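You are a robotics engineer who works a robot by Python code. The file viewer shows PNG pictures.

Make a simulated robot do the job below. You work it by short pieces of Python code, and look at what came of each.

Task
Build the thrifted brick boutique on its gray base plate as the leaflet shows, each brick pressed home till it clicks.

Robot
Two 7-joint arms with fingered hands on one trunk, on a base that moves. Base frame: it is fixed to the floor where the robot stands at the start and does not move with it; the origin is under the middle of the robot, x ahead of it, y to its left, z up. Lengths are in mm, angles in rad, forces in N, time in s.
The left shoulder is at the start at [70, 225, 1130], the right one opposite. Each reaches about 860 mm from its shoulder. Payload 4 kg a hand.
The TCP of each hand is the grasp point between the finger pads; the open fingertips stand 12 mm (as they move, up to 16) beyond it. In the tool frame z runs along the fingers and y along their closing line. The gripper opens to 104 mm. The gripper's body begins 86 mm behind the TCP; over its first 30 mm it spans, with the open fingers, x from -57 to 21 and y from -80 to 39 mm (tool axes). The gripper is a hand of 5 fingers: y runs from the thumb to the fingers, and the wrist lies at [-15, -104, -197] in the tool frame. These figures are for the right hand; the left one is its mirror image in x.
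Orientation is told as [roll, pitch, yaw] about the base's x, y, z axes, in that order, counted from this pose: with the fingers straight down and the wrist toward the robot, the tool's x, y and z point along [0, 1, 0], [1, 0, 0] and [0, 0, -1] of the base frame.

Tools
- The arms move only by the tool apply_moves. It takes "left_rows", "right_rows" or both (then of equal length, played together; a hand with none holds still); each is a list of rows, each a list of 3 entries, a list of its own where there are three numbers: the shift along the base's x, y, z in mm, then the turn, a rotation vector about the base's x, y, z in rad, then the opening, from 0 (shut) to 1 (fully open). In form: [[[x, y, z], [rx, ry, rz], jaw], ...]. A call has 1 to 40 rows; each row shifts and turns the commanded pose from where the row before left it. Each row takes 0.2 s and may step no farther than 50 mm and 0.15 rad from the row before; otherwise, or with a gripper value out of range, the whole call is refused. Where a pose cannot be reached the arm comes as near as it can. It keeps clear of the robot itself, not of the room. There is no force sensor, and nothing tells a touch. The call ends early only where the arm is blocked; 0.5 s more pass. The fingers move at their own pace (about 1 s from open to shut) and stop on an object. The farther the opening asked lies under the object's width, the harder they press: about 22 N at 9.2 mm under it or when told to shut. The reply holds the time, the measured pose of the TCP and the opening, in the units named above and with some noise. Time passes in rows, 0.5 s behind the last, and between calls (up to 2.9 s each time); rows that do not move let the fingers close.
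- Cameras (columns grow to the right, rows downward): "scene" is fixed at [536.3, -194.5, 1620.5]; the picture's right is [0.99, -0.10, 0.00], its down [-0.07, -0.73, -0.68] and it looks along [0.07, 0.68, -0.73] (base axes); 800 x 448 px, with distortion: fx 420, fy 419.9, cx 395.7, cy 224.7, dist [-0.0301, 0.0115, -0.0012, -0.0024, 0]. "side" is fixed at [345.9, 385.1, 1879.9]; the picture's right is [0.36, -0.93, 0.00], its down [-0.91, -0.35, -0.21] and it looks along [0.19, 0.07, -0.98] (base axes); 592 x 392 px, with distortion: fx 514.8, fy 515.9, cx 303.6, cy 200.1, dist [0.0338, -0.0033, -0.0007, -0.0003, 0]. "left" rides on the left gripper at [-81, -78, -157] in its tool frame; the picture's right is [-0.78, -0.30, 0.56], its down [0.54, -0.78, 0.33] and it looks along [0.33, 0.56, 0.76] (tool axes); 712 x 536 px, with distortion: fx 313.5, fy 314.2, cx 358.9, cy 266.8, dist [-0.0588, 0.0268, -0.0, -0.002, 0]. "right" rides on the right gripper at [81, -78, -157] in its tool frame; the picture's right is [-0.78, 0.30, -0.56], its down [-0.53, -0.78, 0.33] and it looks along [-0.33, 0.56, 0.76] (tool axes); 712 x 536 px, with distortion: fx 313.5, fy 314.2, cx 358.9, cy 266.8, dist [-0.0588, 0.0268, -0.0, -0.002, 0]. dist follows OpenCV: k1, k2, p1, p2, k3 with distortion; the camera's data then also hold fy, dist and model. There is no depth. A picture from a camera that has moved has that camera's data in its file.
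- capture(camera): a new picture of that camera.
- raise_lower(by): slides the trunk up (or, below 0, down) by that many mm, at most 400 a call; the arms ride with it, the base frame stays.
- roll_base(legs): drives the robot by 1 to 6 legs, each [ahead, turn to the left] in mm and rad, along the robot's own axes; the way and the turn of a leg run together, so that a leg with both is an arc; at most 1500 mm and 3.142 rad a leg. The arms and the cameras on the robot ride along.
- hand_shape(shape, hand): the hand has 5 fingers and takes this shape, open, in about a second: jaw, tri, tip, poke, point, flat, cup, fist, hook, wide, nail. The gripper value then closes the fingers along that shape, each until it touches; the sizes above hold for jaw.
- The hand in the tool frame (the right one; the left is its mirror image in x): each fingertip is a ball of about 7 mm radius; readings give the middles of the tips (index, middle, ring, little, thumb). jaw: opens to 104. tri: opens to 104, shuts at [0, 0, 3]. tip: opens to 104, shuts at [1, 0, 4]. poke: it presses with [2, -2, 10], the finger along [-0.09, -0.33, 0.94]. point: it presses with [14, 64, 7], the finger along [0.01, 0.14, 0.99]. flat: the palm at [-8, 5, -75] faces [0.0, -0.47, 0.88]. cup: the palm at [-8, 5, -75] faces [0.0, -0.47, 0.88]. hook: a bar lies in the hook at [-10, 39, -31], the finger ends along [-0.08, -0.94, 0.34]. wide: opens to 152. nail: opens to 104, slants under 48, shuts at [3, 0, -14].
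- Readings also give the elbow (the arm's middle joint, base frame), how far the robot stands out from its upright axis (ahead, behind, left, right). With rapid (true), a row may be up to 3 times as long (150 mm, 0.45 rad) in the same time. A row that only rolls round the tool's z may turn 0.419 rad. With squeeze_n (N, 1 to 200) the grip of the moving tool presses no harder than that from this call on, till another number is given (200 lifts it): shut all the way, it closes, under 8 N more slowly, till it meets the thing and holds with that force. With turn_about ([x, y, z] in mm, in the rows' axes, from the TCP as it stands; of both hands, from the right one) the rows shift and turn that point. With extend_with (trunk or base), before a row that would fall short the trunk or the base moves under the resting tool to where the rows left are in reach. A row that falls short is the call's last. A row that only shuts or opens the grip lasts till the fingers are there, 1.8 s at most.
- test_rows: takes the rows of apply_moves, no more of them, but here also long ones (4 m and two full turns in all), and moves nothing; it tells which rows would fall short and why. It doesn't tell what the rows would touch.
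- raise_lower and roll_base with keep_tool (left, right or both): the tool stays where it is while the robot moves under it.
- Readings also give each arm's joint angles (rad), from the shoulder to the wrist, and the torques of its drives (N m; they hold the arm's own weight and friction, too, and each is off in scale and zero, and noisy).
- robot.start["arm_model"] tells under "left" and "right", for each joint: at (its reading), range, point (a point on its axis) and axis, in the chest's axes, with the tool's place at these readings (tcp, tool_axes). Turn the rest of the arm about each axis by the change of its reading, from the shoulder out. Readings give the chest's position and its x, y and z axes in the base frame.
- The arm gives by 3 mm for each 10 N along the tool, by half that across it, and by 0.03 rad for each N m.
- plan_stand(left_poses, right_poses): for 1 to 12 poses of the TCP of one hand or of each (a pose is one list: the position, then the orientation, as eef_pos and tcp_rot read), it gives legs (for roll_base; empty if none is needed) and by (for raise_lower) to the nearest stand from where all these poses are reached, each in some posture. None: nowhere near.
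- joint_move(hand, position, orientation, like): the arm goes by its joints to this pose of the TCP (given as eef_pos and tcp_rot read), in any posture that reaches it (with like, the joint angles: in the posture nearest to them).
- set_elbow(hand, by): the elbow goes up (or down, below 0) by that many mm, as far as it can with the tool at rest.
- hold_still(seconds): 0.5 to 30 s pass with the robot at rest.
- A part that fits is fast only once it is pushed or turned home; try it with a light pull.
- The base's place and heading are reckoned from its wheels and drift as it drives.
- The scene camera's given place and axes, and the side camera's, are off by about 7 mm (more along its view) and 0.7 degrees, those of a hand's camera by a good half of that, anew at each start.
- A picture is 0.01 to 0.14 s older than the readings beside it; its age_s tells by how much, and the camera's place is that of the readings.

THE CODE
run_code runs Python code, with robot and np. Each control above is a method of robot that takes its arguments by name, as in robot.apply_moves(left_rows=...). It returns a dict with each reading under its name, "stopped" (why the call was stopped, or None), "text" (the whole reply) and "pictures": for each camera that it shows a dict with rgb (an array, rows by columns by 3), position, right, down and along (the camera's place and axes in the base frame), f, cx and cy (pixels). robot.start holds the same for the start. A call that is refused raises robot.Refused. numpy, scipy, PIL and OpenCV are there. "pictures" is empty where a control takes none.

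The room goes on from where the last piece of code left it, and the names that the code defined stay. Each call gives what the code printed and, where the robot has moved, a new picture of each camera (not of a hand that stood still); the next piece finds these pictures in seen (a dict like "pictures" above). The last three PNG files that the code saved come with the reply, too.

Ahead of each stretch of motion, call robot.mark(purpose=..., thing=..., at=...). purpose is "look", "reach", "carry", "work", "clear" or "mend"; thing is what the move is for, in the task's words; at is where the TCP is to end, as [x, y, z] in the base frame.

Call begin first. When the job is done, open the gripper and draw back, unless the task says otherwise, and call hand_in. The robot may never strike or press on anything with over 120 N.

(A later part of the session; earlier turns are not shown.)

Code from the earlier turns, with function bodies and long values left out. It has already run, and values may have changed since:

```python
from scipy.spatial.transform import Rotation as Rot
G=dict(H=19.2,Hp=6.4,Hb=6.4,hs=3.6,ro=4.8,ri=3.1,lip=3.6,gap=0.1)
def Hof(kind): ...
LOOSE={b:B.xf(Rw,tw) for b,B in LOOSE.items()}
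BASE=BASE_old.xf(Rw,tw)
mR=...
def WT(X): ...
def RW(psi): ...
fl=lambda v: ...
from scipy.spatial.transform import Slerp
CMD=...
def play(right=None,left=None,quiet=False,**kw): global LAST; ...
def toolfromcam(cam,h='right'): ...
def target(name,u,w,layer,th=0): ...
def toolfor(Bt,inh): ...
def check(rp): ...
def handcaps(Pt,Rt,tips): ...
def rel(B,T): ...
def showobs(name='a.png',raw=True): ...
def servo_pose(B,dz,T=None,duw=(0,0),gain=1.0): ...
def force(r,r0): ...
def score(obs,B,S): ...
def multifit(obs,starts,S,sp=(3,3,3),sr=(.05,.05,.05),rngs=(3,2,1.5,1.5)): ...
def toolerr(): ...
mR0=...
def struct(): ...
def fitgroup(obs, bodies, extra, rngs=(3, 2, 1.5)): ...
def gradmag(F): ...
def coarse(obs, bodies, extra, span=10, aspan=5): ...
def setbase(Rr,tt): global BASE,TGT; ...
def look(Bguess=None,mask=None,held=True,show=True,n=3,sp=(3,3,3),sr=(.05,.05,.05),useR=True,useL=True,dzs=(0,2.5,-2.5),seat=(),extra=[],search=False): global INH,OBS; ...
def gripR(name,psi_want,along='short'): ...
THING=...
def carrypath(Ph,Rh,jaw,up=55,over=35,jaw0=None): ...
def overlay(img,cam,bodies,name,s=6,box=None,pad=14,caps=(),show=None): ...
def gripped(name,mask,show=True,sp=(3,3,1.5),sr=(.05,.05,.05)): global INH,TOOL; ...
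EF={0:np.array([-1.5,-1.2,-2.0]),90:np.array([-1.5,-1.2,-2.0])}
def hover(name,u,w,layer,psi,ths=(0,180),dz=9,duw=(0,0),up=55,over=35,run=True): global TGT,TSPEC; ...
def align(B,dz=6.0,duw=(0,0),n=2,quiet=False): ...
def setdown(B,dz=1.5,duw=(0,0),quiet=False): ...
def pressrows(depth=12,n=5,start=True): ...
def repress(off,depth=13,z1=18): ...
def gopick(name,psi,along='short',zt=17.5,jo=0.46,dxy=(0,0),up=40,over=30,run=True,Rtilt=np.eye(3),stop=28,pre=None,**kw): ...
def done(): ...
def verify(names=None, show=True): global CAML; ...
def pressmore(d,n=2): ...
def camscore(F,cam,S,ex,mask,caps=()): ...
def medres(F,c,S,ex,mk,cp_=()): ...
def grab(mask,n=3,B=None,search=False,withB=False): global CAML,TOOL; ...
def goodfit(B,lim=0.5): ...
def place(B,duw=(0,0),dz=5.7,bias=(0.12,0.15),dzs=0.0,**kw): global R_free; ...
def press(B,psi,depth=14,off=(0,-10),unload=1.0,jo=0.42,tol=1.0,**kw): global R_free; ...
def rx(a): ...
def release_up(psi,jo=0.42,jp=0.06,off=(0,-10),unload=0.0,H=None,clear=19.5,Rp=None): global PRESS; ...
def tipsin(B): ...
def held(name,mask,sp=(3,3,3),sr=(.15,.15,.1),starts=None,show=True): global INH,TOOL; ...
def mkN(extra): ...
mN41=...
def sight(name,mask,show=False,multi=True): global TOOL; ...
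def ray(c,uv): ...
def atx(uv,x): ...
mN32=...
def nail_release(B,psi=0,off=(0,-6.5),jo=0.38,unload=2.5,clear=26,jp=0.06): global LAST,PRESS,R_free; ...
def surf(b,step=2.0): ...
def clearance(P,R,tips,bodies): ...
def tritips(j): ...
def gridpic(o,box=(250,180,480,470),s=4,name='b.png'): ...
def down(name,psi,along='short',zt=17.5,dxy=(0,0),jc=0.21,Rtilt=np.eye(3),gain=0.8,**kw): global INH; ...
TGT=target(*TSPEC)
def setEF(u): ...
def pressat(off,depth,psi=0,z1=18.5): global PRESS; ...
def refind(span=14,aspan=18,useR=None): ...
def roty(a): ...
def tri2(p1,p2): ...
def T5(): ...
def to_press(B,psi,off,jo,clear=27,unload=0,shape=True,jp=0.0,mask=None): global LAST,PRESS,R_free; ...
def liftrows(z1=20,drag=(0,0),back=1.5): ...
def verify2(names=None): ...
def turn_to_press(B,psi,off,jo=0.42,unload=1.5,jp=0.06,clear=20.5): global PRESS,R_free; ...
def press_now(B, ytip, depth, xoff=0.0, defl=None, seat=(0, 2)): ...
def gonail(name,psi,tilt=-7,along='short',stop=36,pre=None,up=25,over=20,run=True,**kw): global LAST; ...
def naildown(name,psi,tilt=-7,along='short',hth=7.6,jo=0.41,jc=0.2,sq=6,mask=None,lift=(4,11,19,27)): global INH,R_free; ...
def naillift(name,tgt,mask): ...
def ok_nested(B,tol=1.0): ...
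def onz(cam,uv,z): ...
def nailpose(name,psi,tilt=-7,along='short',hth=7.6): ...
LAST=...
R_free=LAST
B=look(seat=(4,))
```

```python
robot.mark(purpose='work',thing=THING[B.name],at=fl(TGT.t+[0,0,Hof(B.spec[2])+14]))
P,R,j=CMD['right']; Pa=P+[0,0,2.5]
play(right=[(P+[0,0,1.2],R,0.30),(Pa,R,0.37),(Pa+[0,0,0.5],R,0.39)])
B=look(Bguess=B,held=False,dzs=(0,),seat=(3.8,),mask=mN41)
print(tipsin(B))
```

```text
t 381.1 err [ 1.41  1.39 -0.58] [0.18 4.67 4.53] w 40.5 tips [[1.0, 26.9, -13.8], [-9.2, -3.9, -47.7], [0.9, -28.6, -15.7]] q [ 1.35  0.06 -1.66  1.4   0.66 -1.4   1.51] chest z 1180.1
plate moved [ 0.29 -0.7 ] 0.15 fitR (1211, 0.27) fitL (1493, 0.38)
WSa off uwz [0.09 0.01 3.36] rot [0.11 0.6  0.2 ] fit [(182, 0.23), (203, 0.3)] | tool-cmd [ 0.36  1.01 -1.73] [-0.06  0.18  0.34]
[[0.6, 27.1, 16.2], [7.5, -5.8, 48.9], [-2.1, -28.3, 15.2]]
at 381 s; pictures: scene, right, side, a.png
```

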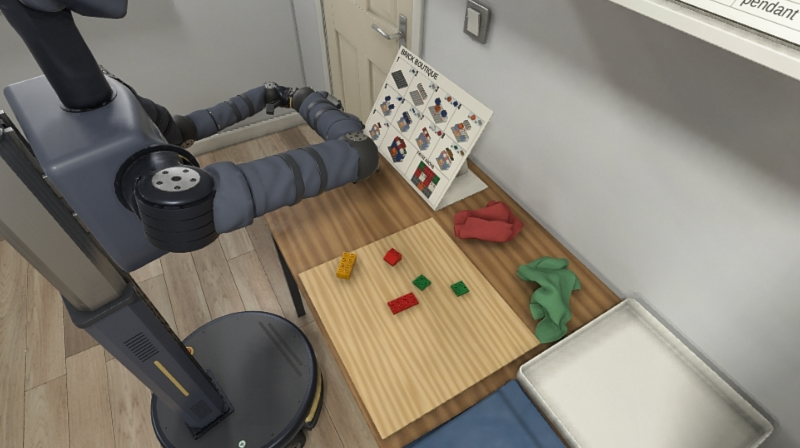

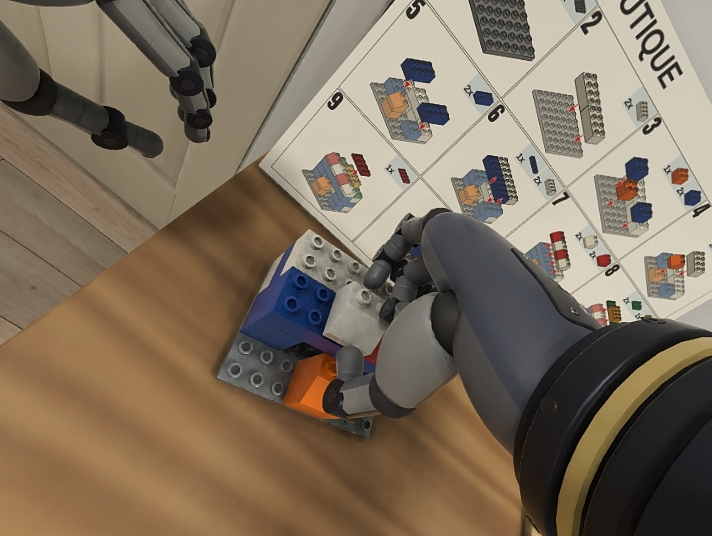

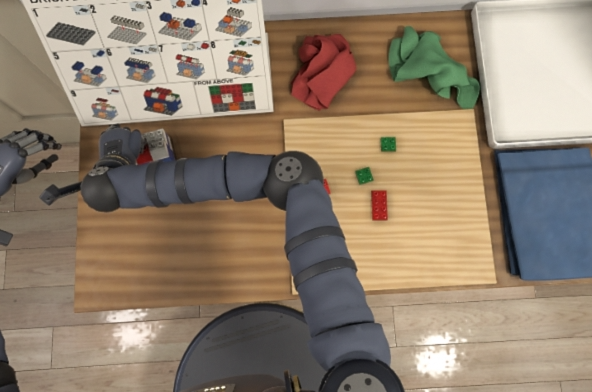

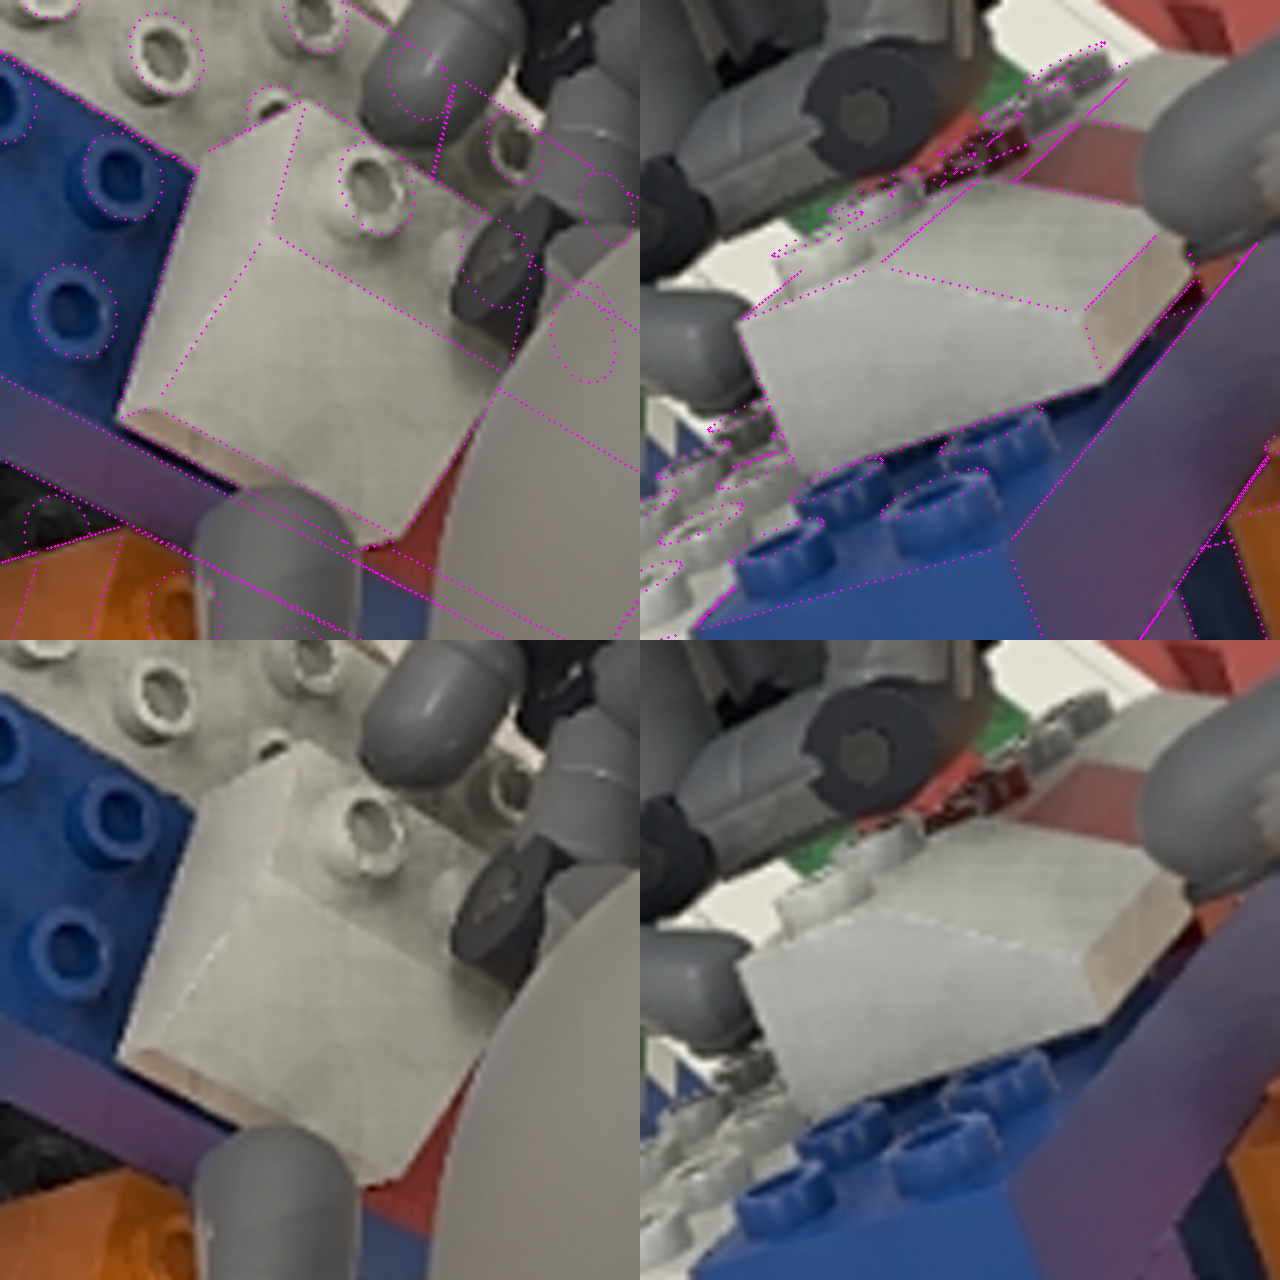

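```python
def nail_up(B,psi=0,off=(0,-6.5),clear=26,jp=0.06,jo=0.39):
    global PRESS
    P,R,j=CMD['right']; Rp=RW(psi); H=Hof(TGT.spec[2]); top=TGT.t+[0,0,H+G['hs']]+Rp@[off[0],off[1],0]
    Pb=top+[0,0,clear]-BASE.R@EF[psi]; sl=Slerp([0,1],Rot.from_matrix([R,Rp]))
    PRESS=dict(top=top,R=Rp,psi=psi,jp=jp,Pb=Pb); h=Pb[2]-P[2]
    rp=[(P+[0,0,h*.15],R,jo),(P+[0,0,h*.38],R,jo),(P+[0,0,h*.65],R,jo),(np.r_[(P[:2]+Pb[:2])/2,P[2]+h*.88],sl(.5).as_matrix(),jo+.02),(Pb,Rp,jo+.05)]
    play(right=rp)
def to_tri():
    global LAST,R_free
    Pb,Rp,jp=PRESS['Pb'],PRESS['R'],PRESS['jp']
    LAST=robot.hand_shape(shape='tri',hand='right'); CMD['right'][2]=1.0
    play(right=[(Pb,Rp,0.6),(Pb-[0,0,2],Rp,0.3),(Pb-[0,0,4],Rp,jp),(Pb-[0,0,6.5],Rp,jp)],squeeze_n=200); R_free=LAST
nail_up(B)
B=look(Bguess=B,held=False,dzs=(0,),seat=(3.8,),mask=mN41)
```

```text
t 382.5 err [ 1.17  1.33 -1.19] [-2.99 -1.03  6.34] w 44.9 tips [[1.1, 29.5, -14.6], [-8.8, -4.0, -46.8], [1.4, -30.5, -14.8]] q [ 1.42  0.1  -1.59  1.47  0.79 -1.41  1.44] chest z 1179.6
plate moved [-0.41  0.06] 0.08 fitR (1537, 0.28) fitL (1594, 0.36)
WSa off uwz [0.16 0.13 3.23] rot [ 0.28 -0.45 -0.04] fit [(233, 0.18), (198, 0.32)] | tool-cmd [ 0.27  1.2  -2.52] [ 0.03 -0.21  0.13]
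at 382 s; pictures: scene, right, side, a.png
```

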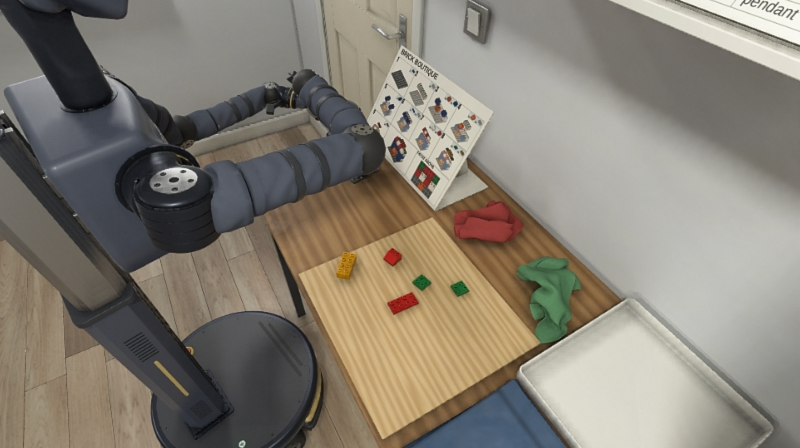

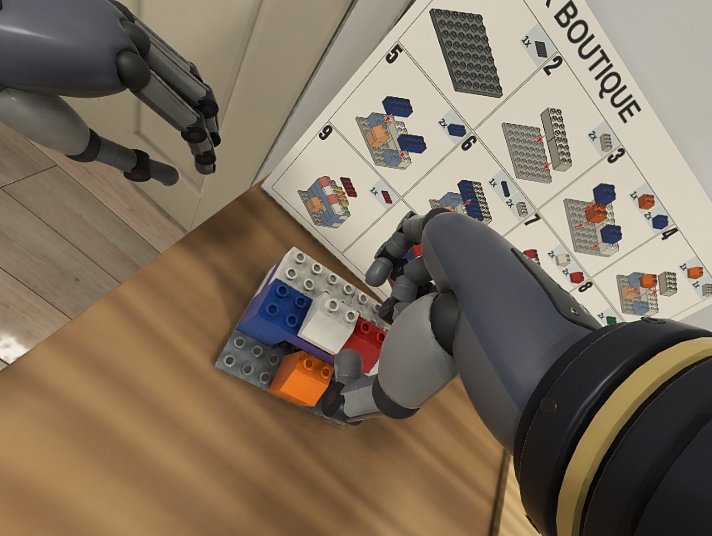

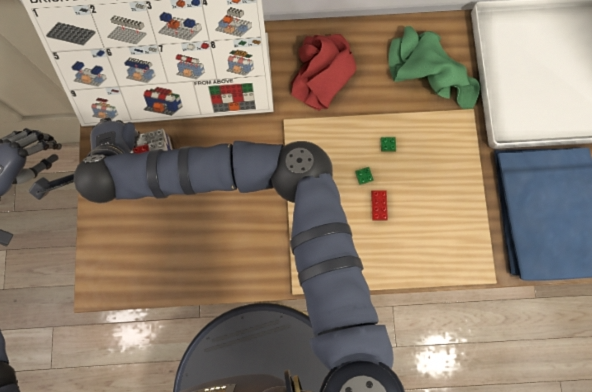

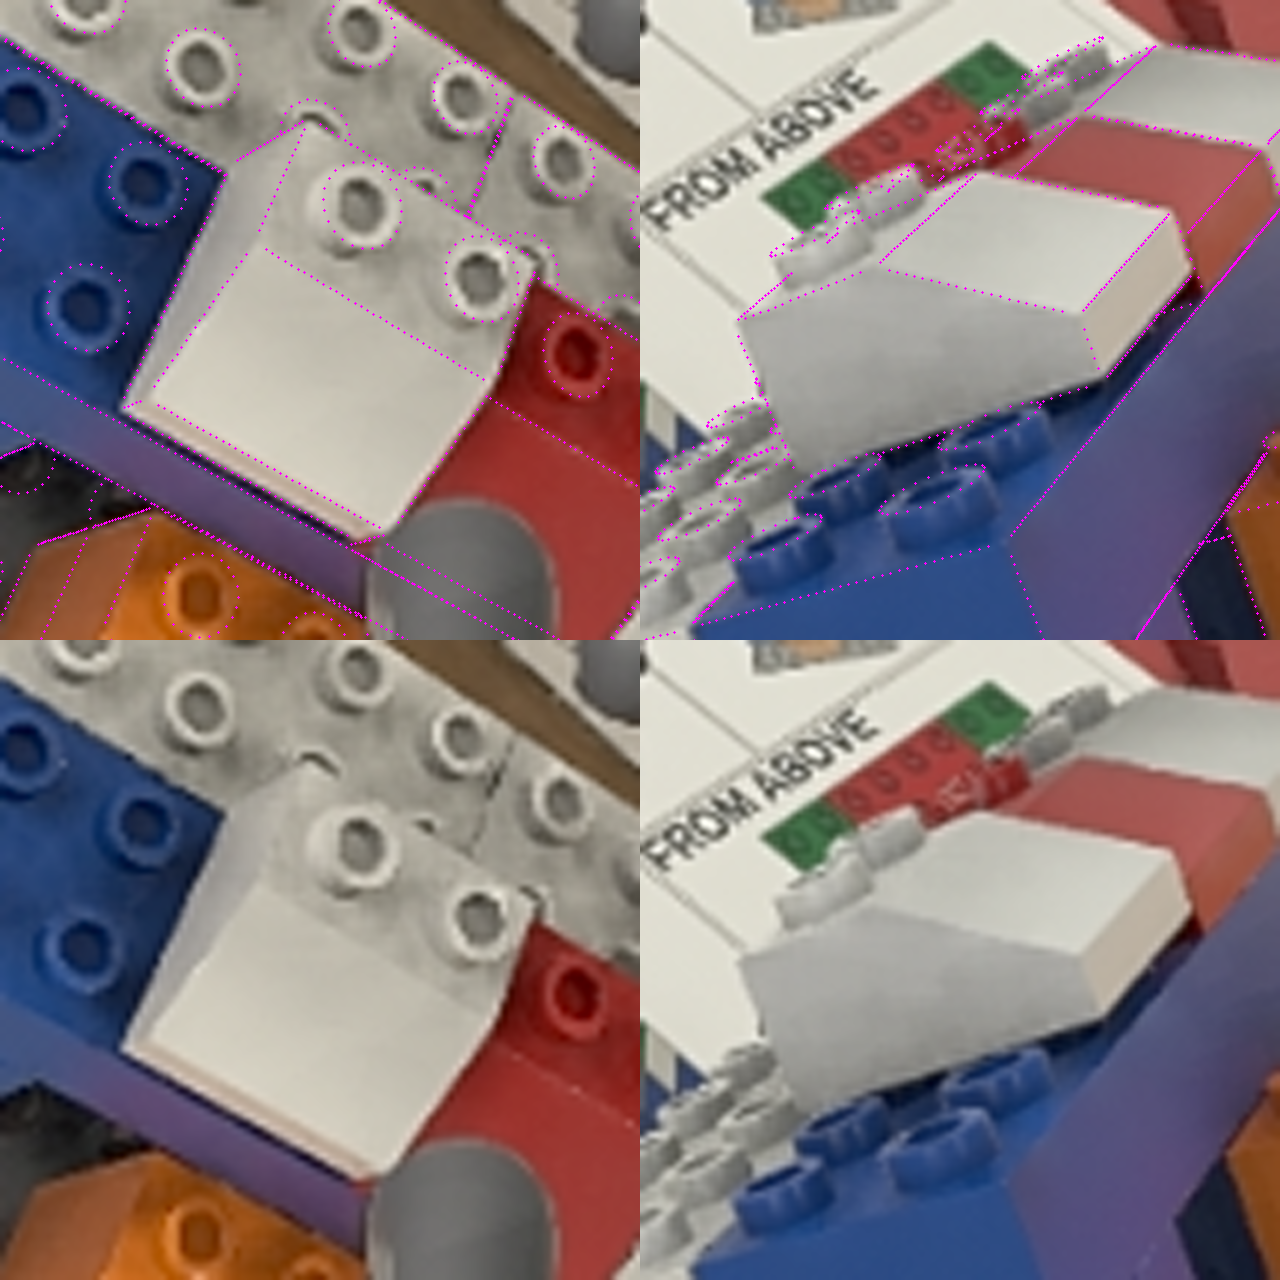

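```python
to_tri()
B=look(Bguess=B,held=False,dzs=(0,),seat=(3.8,),mask=mR0)
print(tipsin(TGT))
```

```text
t 385.5 err [ 1.67  1.43 -0.89] [-1.22  1.59  5.34] w 7.7 tips [[7.9, 10.7, 4.7], [-8.4, 11.2, 3.9], [0.1, -13.7, 2.4]] q [ 1.41  0.1  -1.59  1.46  0.78 -1.4   1.44] chest z 1179.6
plate moved [ 0.45 -0.03] -0.03 fitR (1565, 0.3) fitL (1553, 0.37)
WSa off uwz [0.25 0.17 3.3 ] rot [ 0.63 -0.36 -0.1 ] fit [(110, 0.12), (206, 0.36)] | tool-cmd [ 0.55  1.27 -2.12] [-0.09 -0.06  0.43]
[[-8.3, 4.0, 38.5], [8.0, 4.6, 39.3], [-0.3, -20.4, 40.8]]
at 386 s; pictures: scene, right, side, a.png
```

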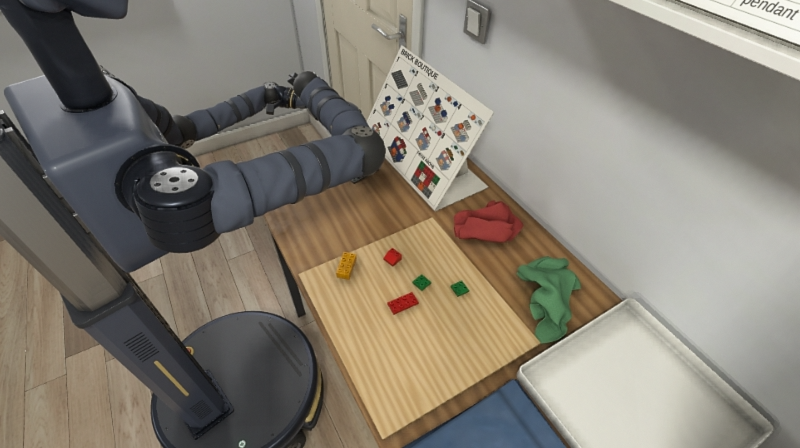

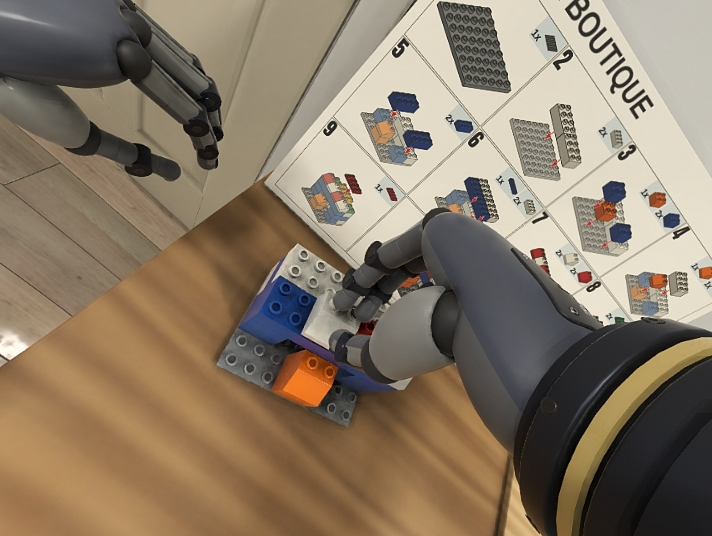

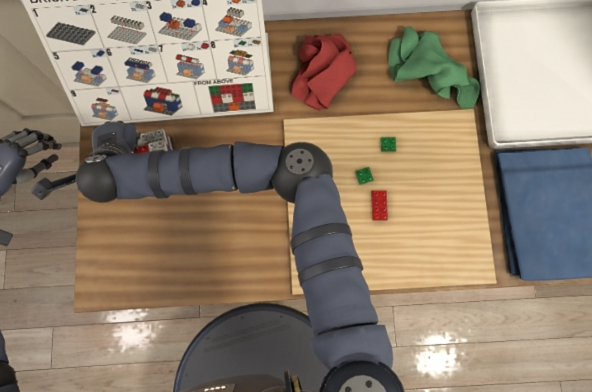

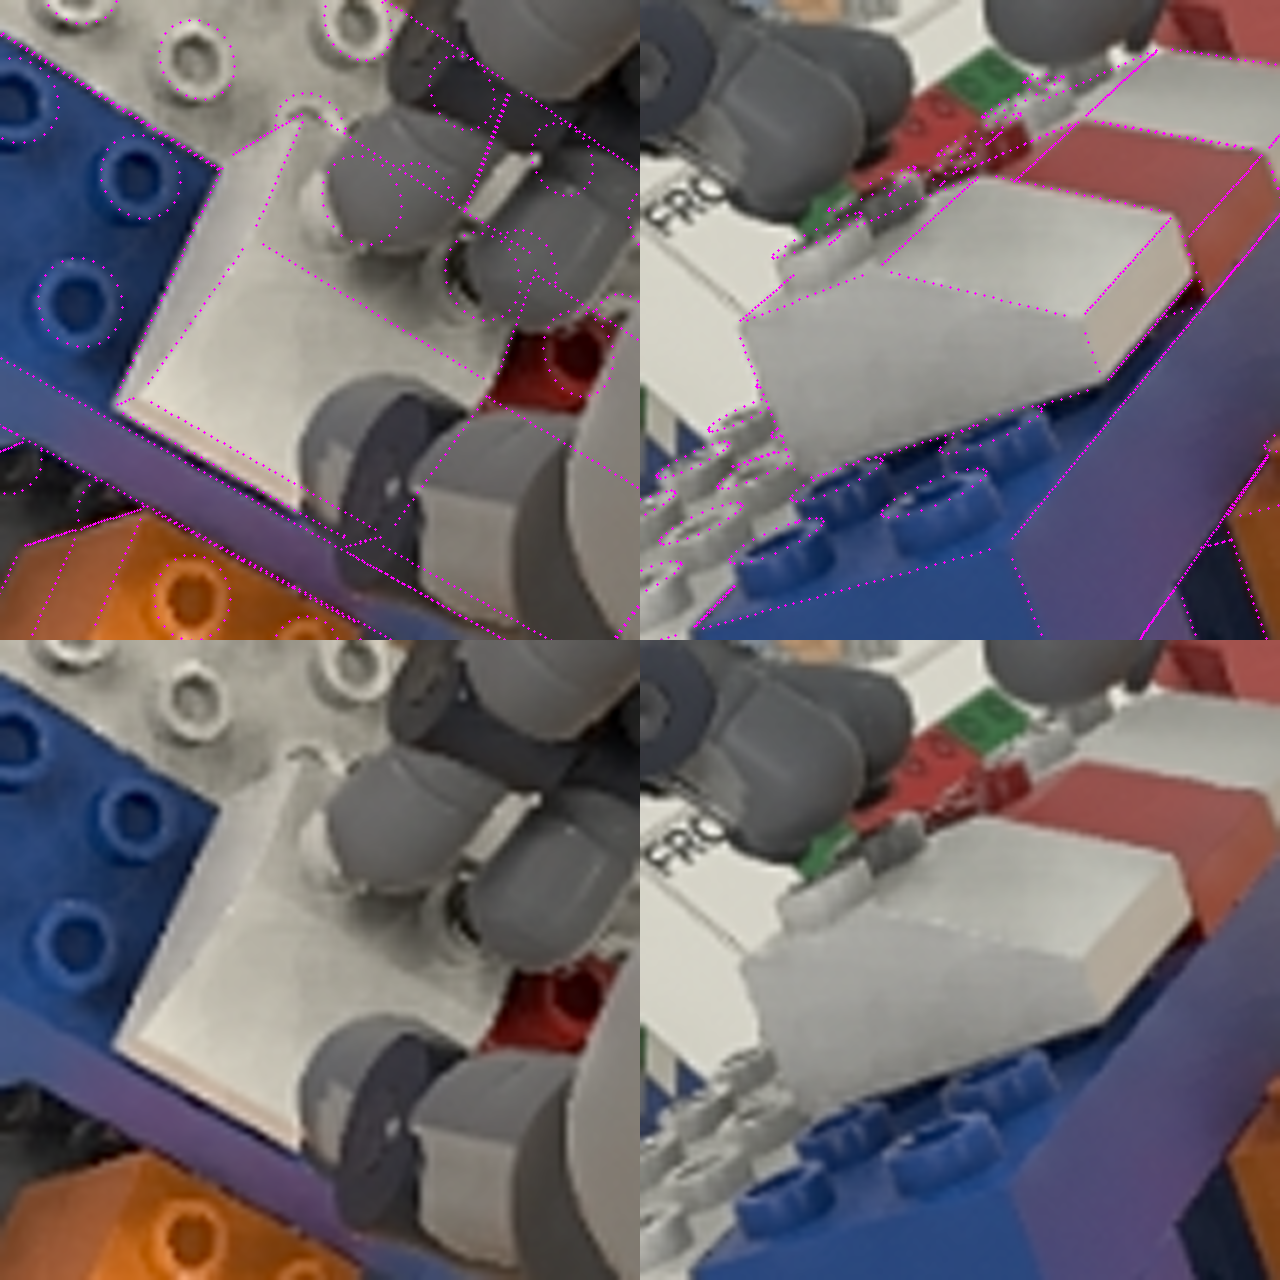

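```python
B=press_now(B,6.0,16.5,defl=(-0.28,0.08))
```

```text
t 387.2 err [ 1.12  5.55 16.09] [26.1  -7.68  8.51] w 5.9 tips [[9.2, 8.9, 3.7], [-9.0, 8.6, 3.6], [0.7, -12.5, 3.2]] q [ 1.38  0.12 -1.6   1.47  0.73 -1.37  1.46] chest z 1178.6
force [  6.3   -3.68 -25.68]
plate moved [-1.73  0.88] 0.08 fitR (1575, 0.28) fitL (1416, 0.35)
WSa off uwz [ 0.27  0.23 -0.19] rot [ 0.68 -0.02 -0.17] fit [(72, 0.12), (131, 0.3)] | tool-cmd [-5.29  4.22 14.58] [1.31 0.78 0.62]
tool-top [-0.66  1.46 11.2 ] [[-8.5, 4.6, 31.6], [9.7, 4.4, 31.5], [0.2, -16.8, 31.5]]
at 387 s; pictures: scene, right, side, a.png
```

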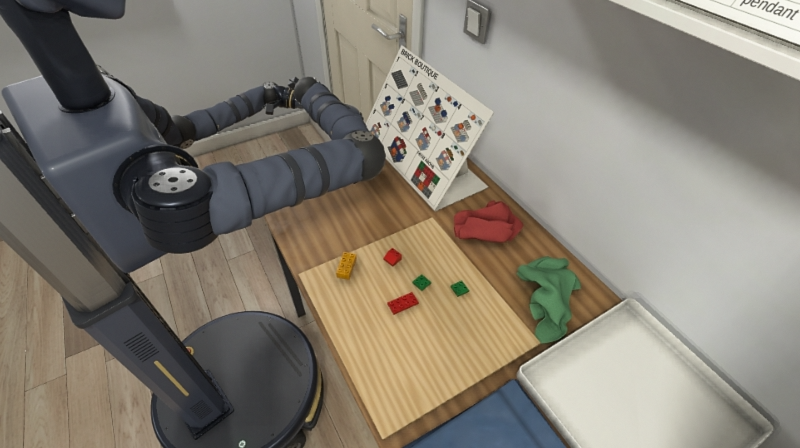

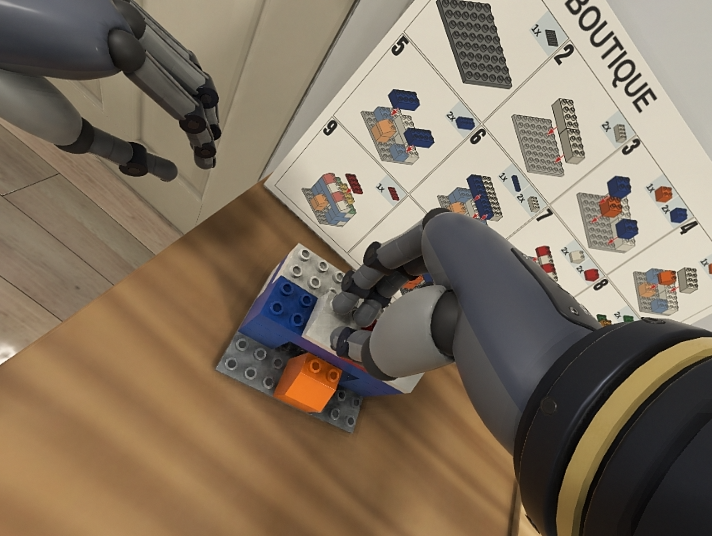

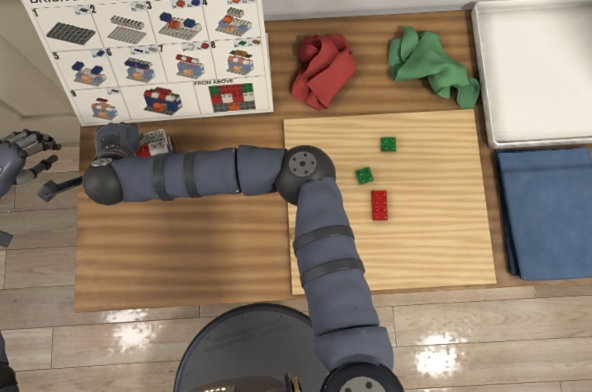

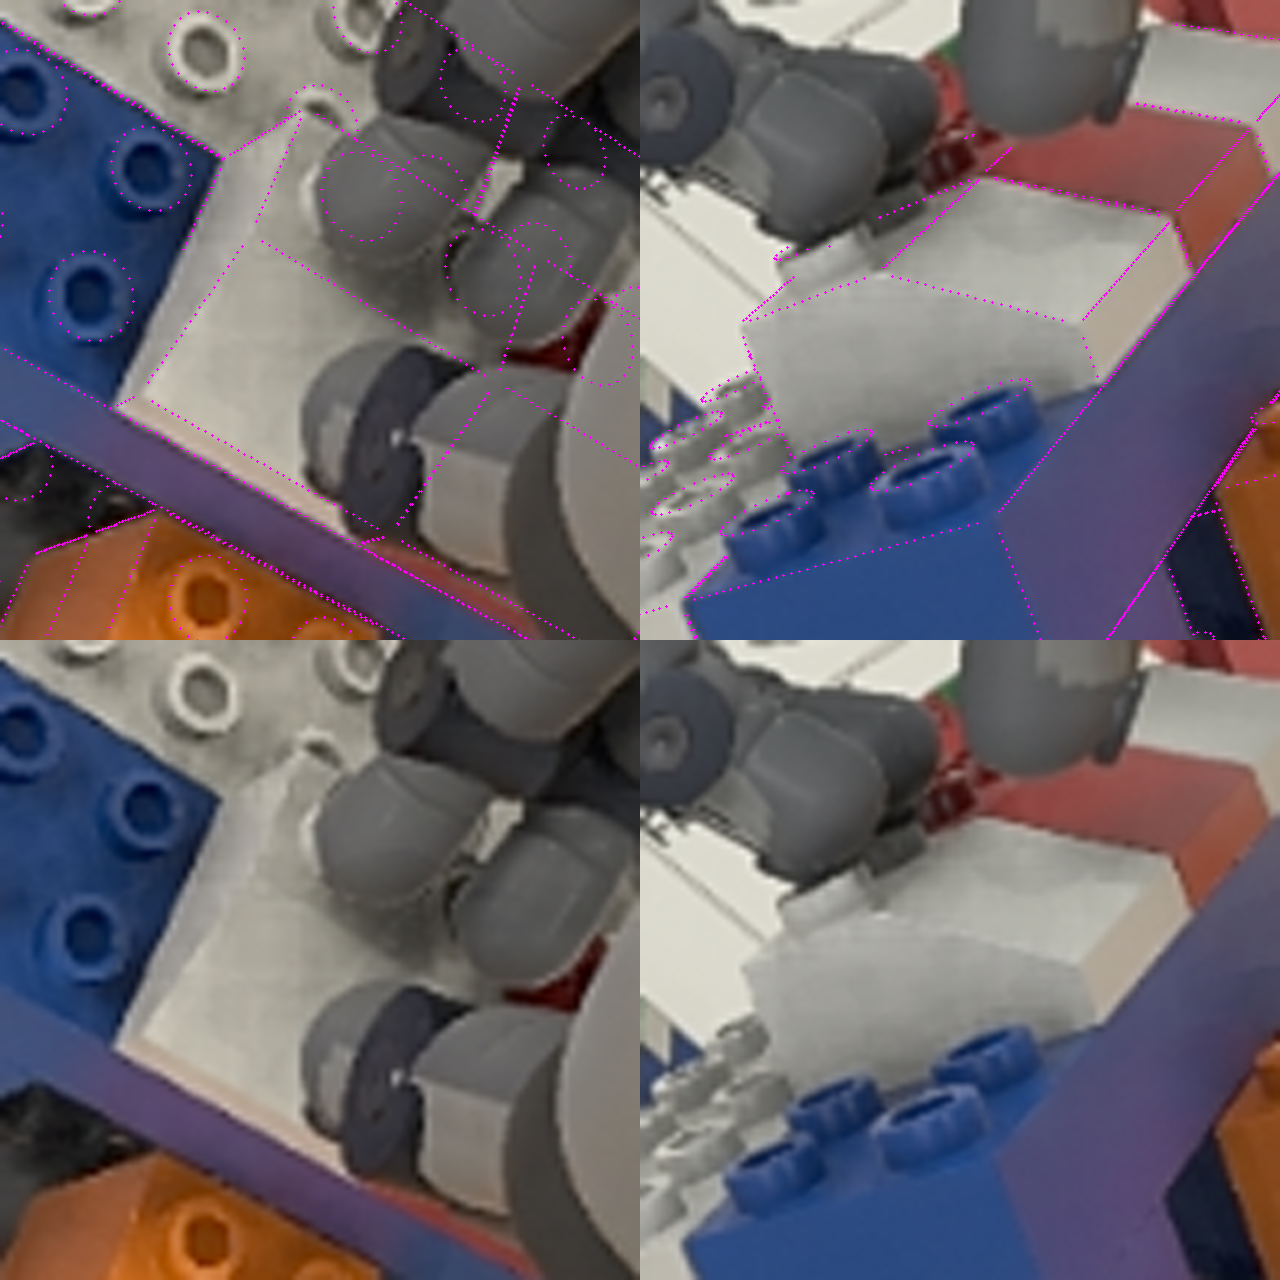

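```python
for n,b in LOOSE.items():
    print(n,np.round(BASE.R.T@(b.t-BASE.t),1),np.round(np.degrees(np.arctan2((BASE.R.T@b.R)[1,0],(BASE.R.T@b.R)[0,0])),1),b.spec)
print(G)
```

```text
Y [ 295.7 -256.2   10. ] 126.4 (4, 2, 'b')
RSa [ 350.1 -156.2   10. ] 4.2 (2, 2, 's')
Ga [ 448.  -152.9   10. ] 91.1 (2, 2, 'p')
Gb [519.  -99.5  10. ] 75.0 (2, 2, 'p')
RP [ 459.8 -223.6   10. ] 74.8 (4, 2, 'p')
{'H': 19.3, 'Hp': 6.4, 'Hb': 6.4, 'hs': 4.5, 'ro': 4.7, 'ri': 2.75, 'lip': 7.2, 'gap': 0.12}
at 387 s; pictures: none, as the robot has not moved
```

```python
done()
rp=gonail('RSa',5,pre=liftrows(20,back=0.5))
verify2()
B=sight('RSa',mR,show=True)
```

```text
RSa psi 4.2 rows 22
t 392.1 err [ 0.35  0.88 -1.66] [-1.45  1.62  1.84] w 88.8 tips [[8.5, 50.7, 3.6], [-8.8, 51.5, 4.1], [0.0, -53.3, 1.7]] q [ 1.14  1.4  -1.73  2.29  0.29 -0.86  1.36] chest z 1177.9
[[0.4, 55.7, 3.6], [-8.6, -4.3, -43.4], [-25.0, -6.9, -54.6], [-36.3, -8.8, -61.8], [1.1, -59.9, 1.9]]
moved [ 1.49 -1.24] -0.04 (1731, 0.36) drift [ 5.64 -0.84] 10.2
verify WSa dz 0.01 tilt [ 0.2  -0.17] [(189, 0.34)] plate moved [0. 0.] 0.0
RSa shift [ 0.   -0.19 -0.  ] -0.06 [(228, 0.13)] tool-cmd [ 0.61  0.92 -0.95]
at 393 s; pictures: scene, right, side, v.png, a.png
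```

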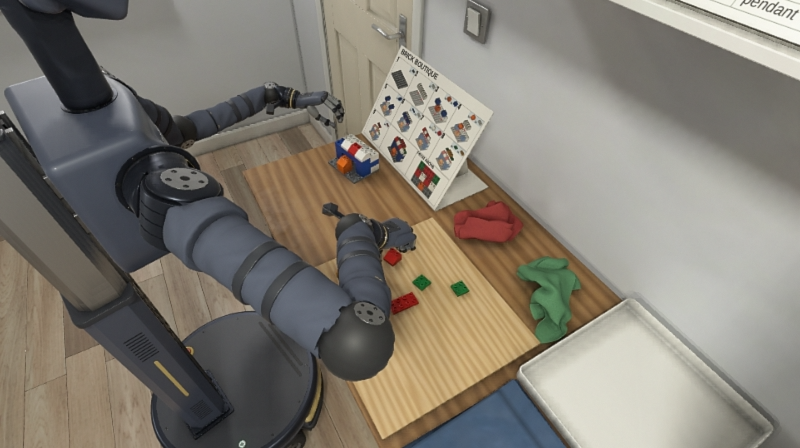

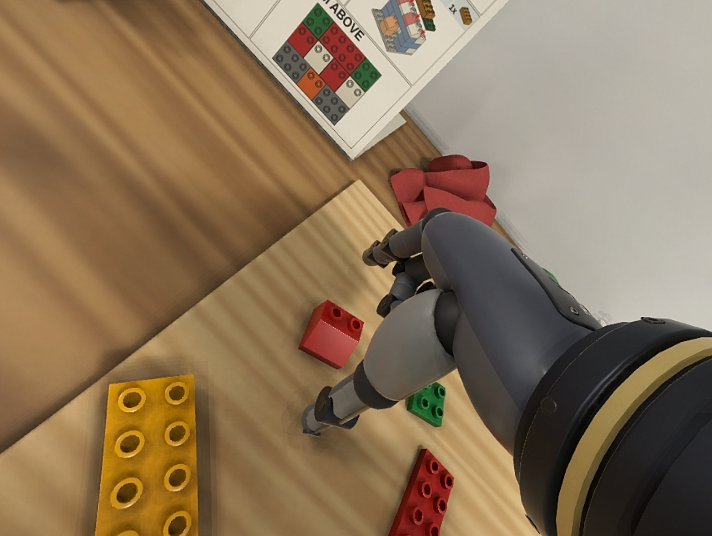

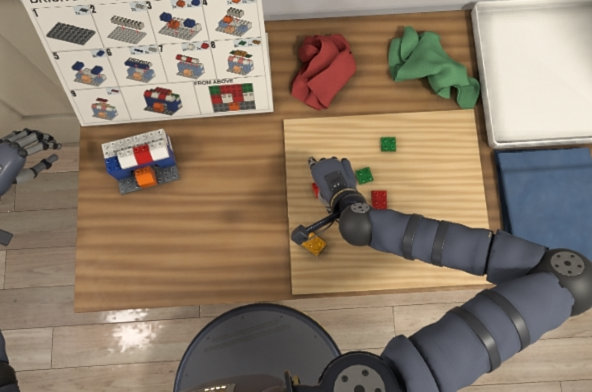

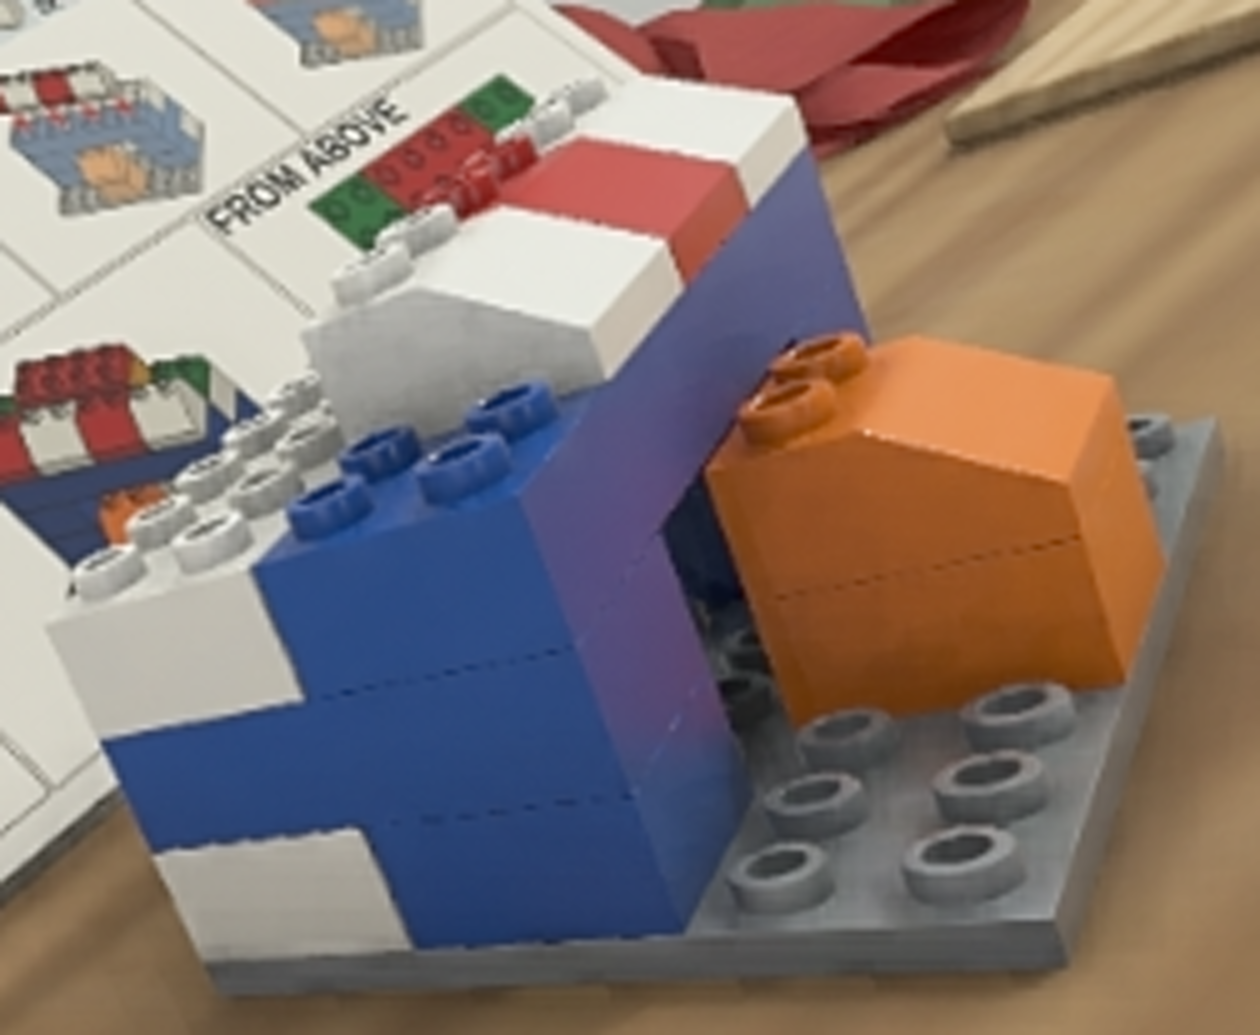

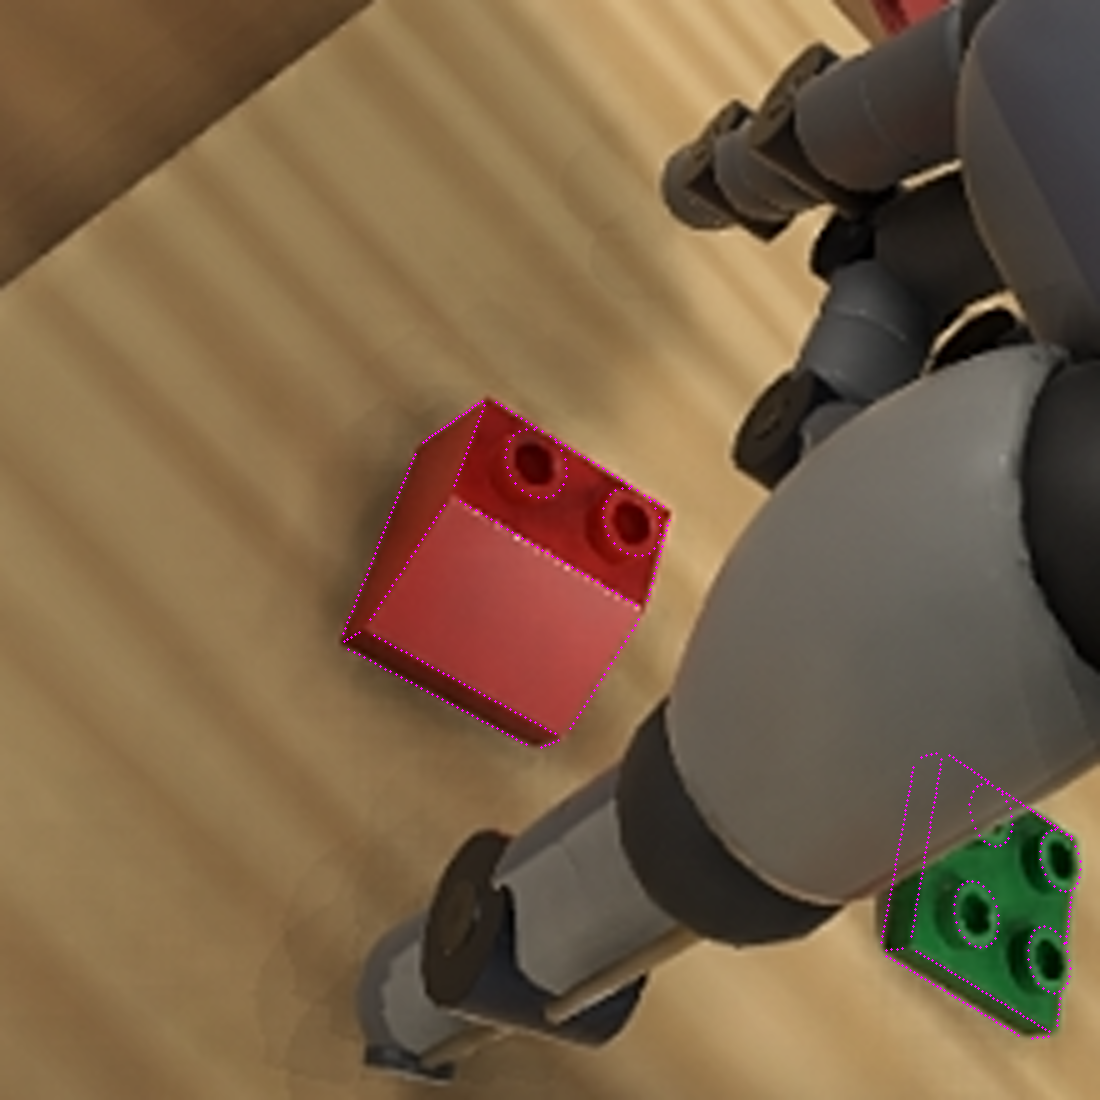

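```python
B=naildown('RSa',5,hth=7.8,mask=mN32)
```

```text
force [-0.85 -0.3  -6.94] [1.0, -28.4, -15.4]
t 396.2 err [ 0.84  0.51 -0.02] [-1.37  3.03  4.98] w 29.6 tips [[2.5, 21.1, -14.2], [-8.6, -3.3, -57.2], [2.1, -22.1, -15.2]] q [ 1.13  1.34 -1.82  2.23  0.16 -0.82  1.47] chest z 1177.2
gripped RSa t=[ 1.26  0.34 -1.64] rpy=[ 173.68    0.22 -179.19] [(110, 0.09)] lift -0.93 tilt [ 0.5  -0.07]
[[-1.5, 19.2, 14.8], [10.1, -9.6, 54.8], [-0.5, -23.8, 11.0]]
at 396 s; pictures: scene, right, side, a.png
```

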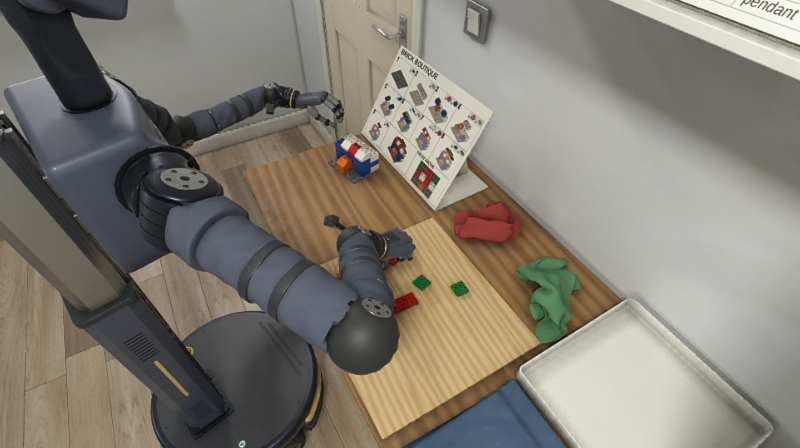

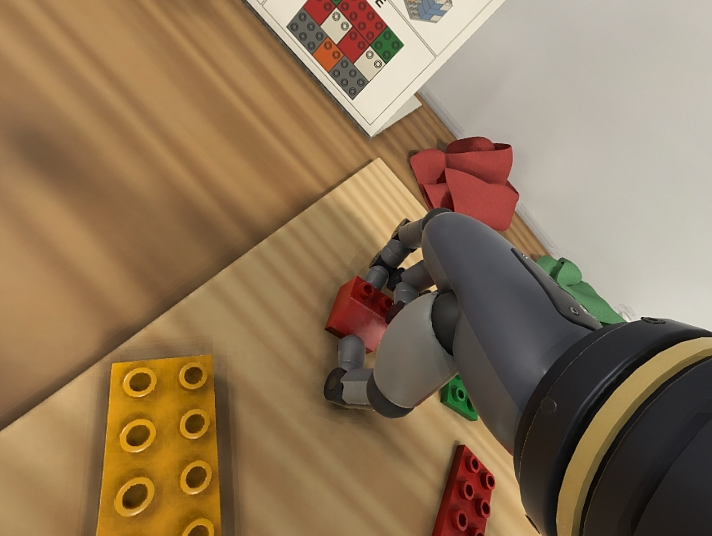

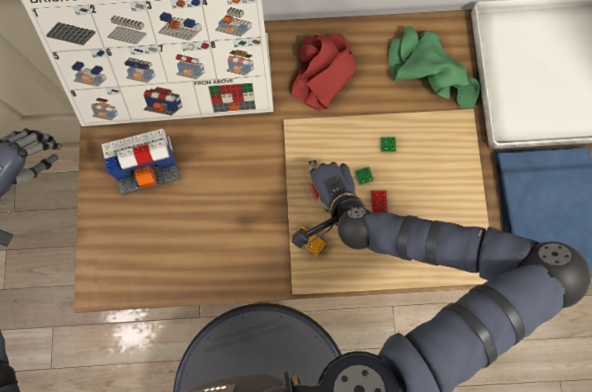

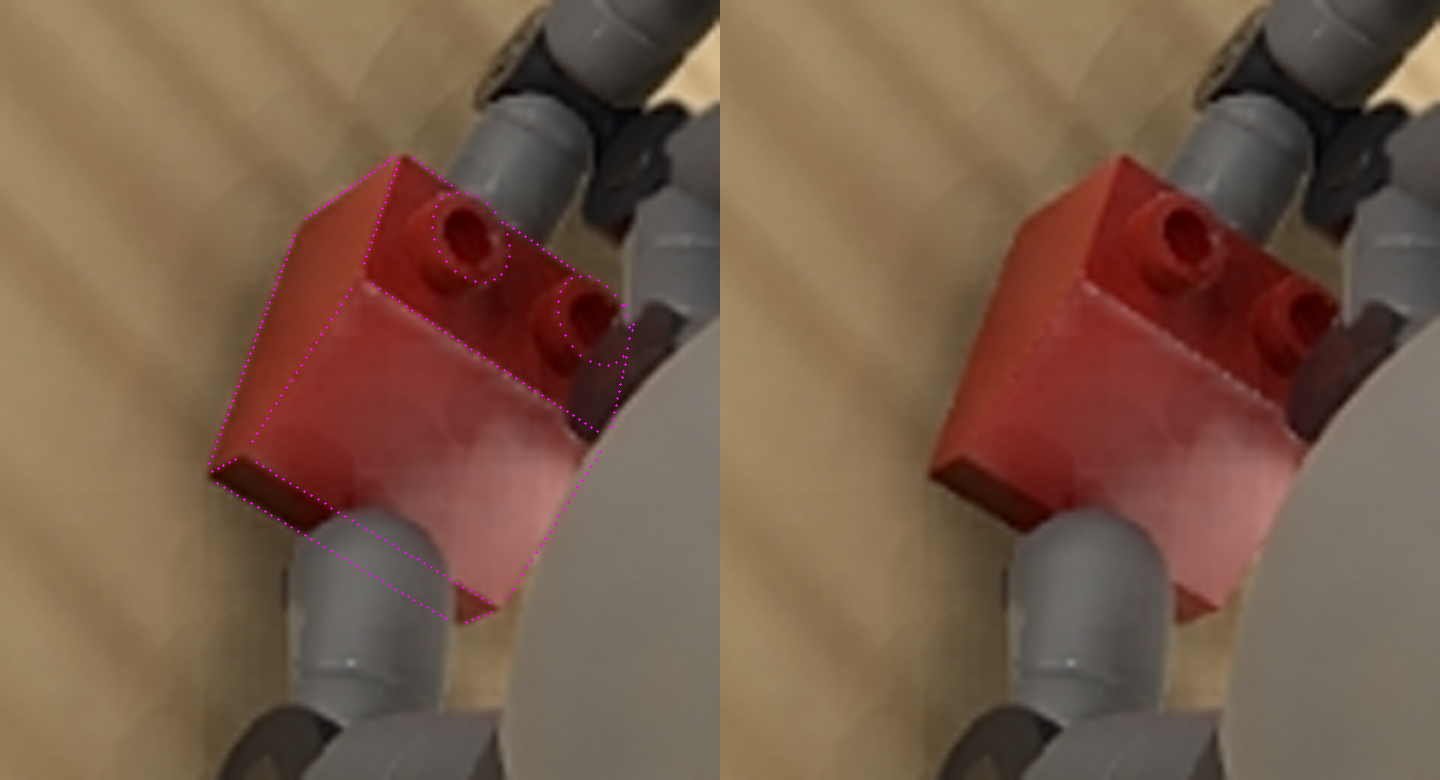

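```python
B=naillift('RSa',(-48,0,3,0),mN32)
```

```text
t 397.8 err [ 0.44  1.51 -0.12] [-1.37  3.03  4.98] w 28.6 tips [[2.2, 19.6, -14.9], [-9.2, -1.2, -58.5], [2.1, -22.1, -15.2]] q [ 1.18  1.38 -1.79  2.28  0.26 -0.85  1.4 ] chest z 1177.1
held RSa t=[0.7  0.62 0.6 ] rpy=[176.86   0.2  179.92] [(126, 0.11)] lift 22.52 tilt [ 3.68 -0.2 ] tips [[-1.4, 18.1, 16.5], [10.1, -5.1, 58.9], [-1.4, -23.6, 14.5]]
at 398 s; pictures: scene, right, side, a.png
```

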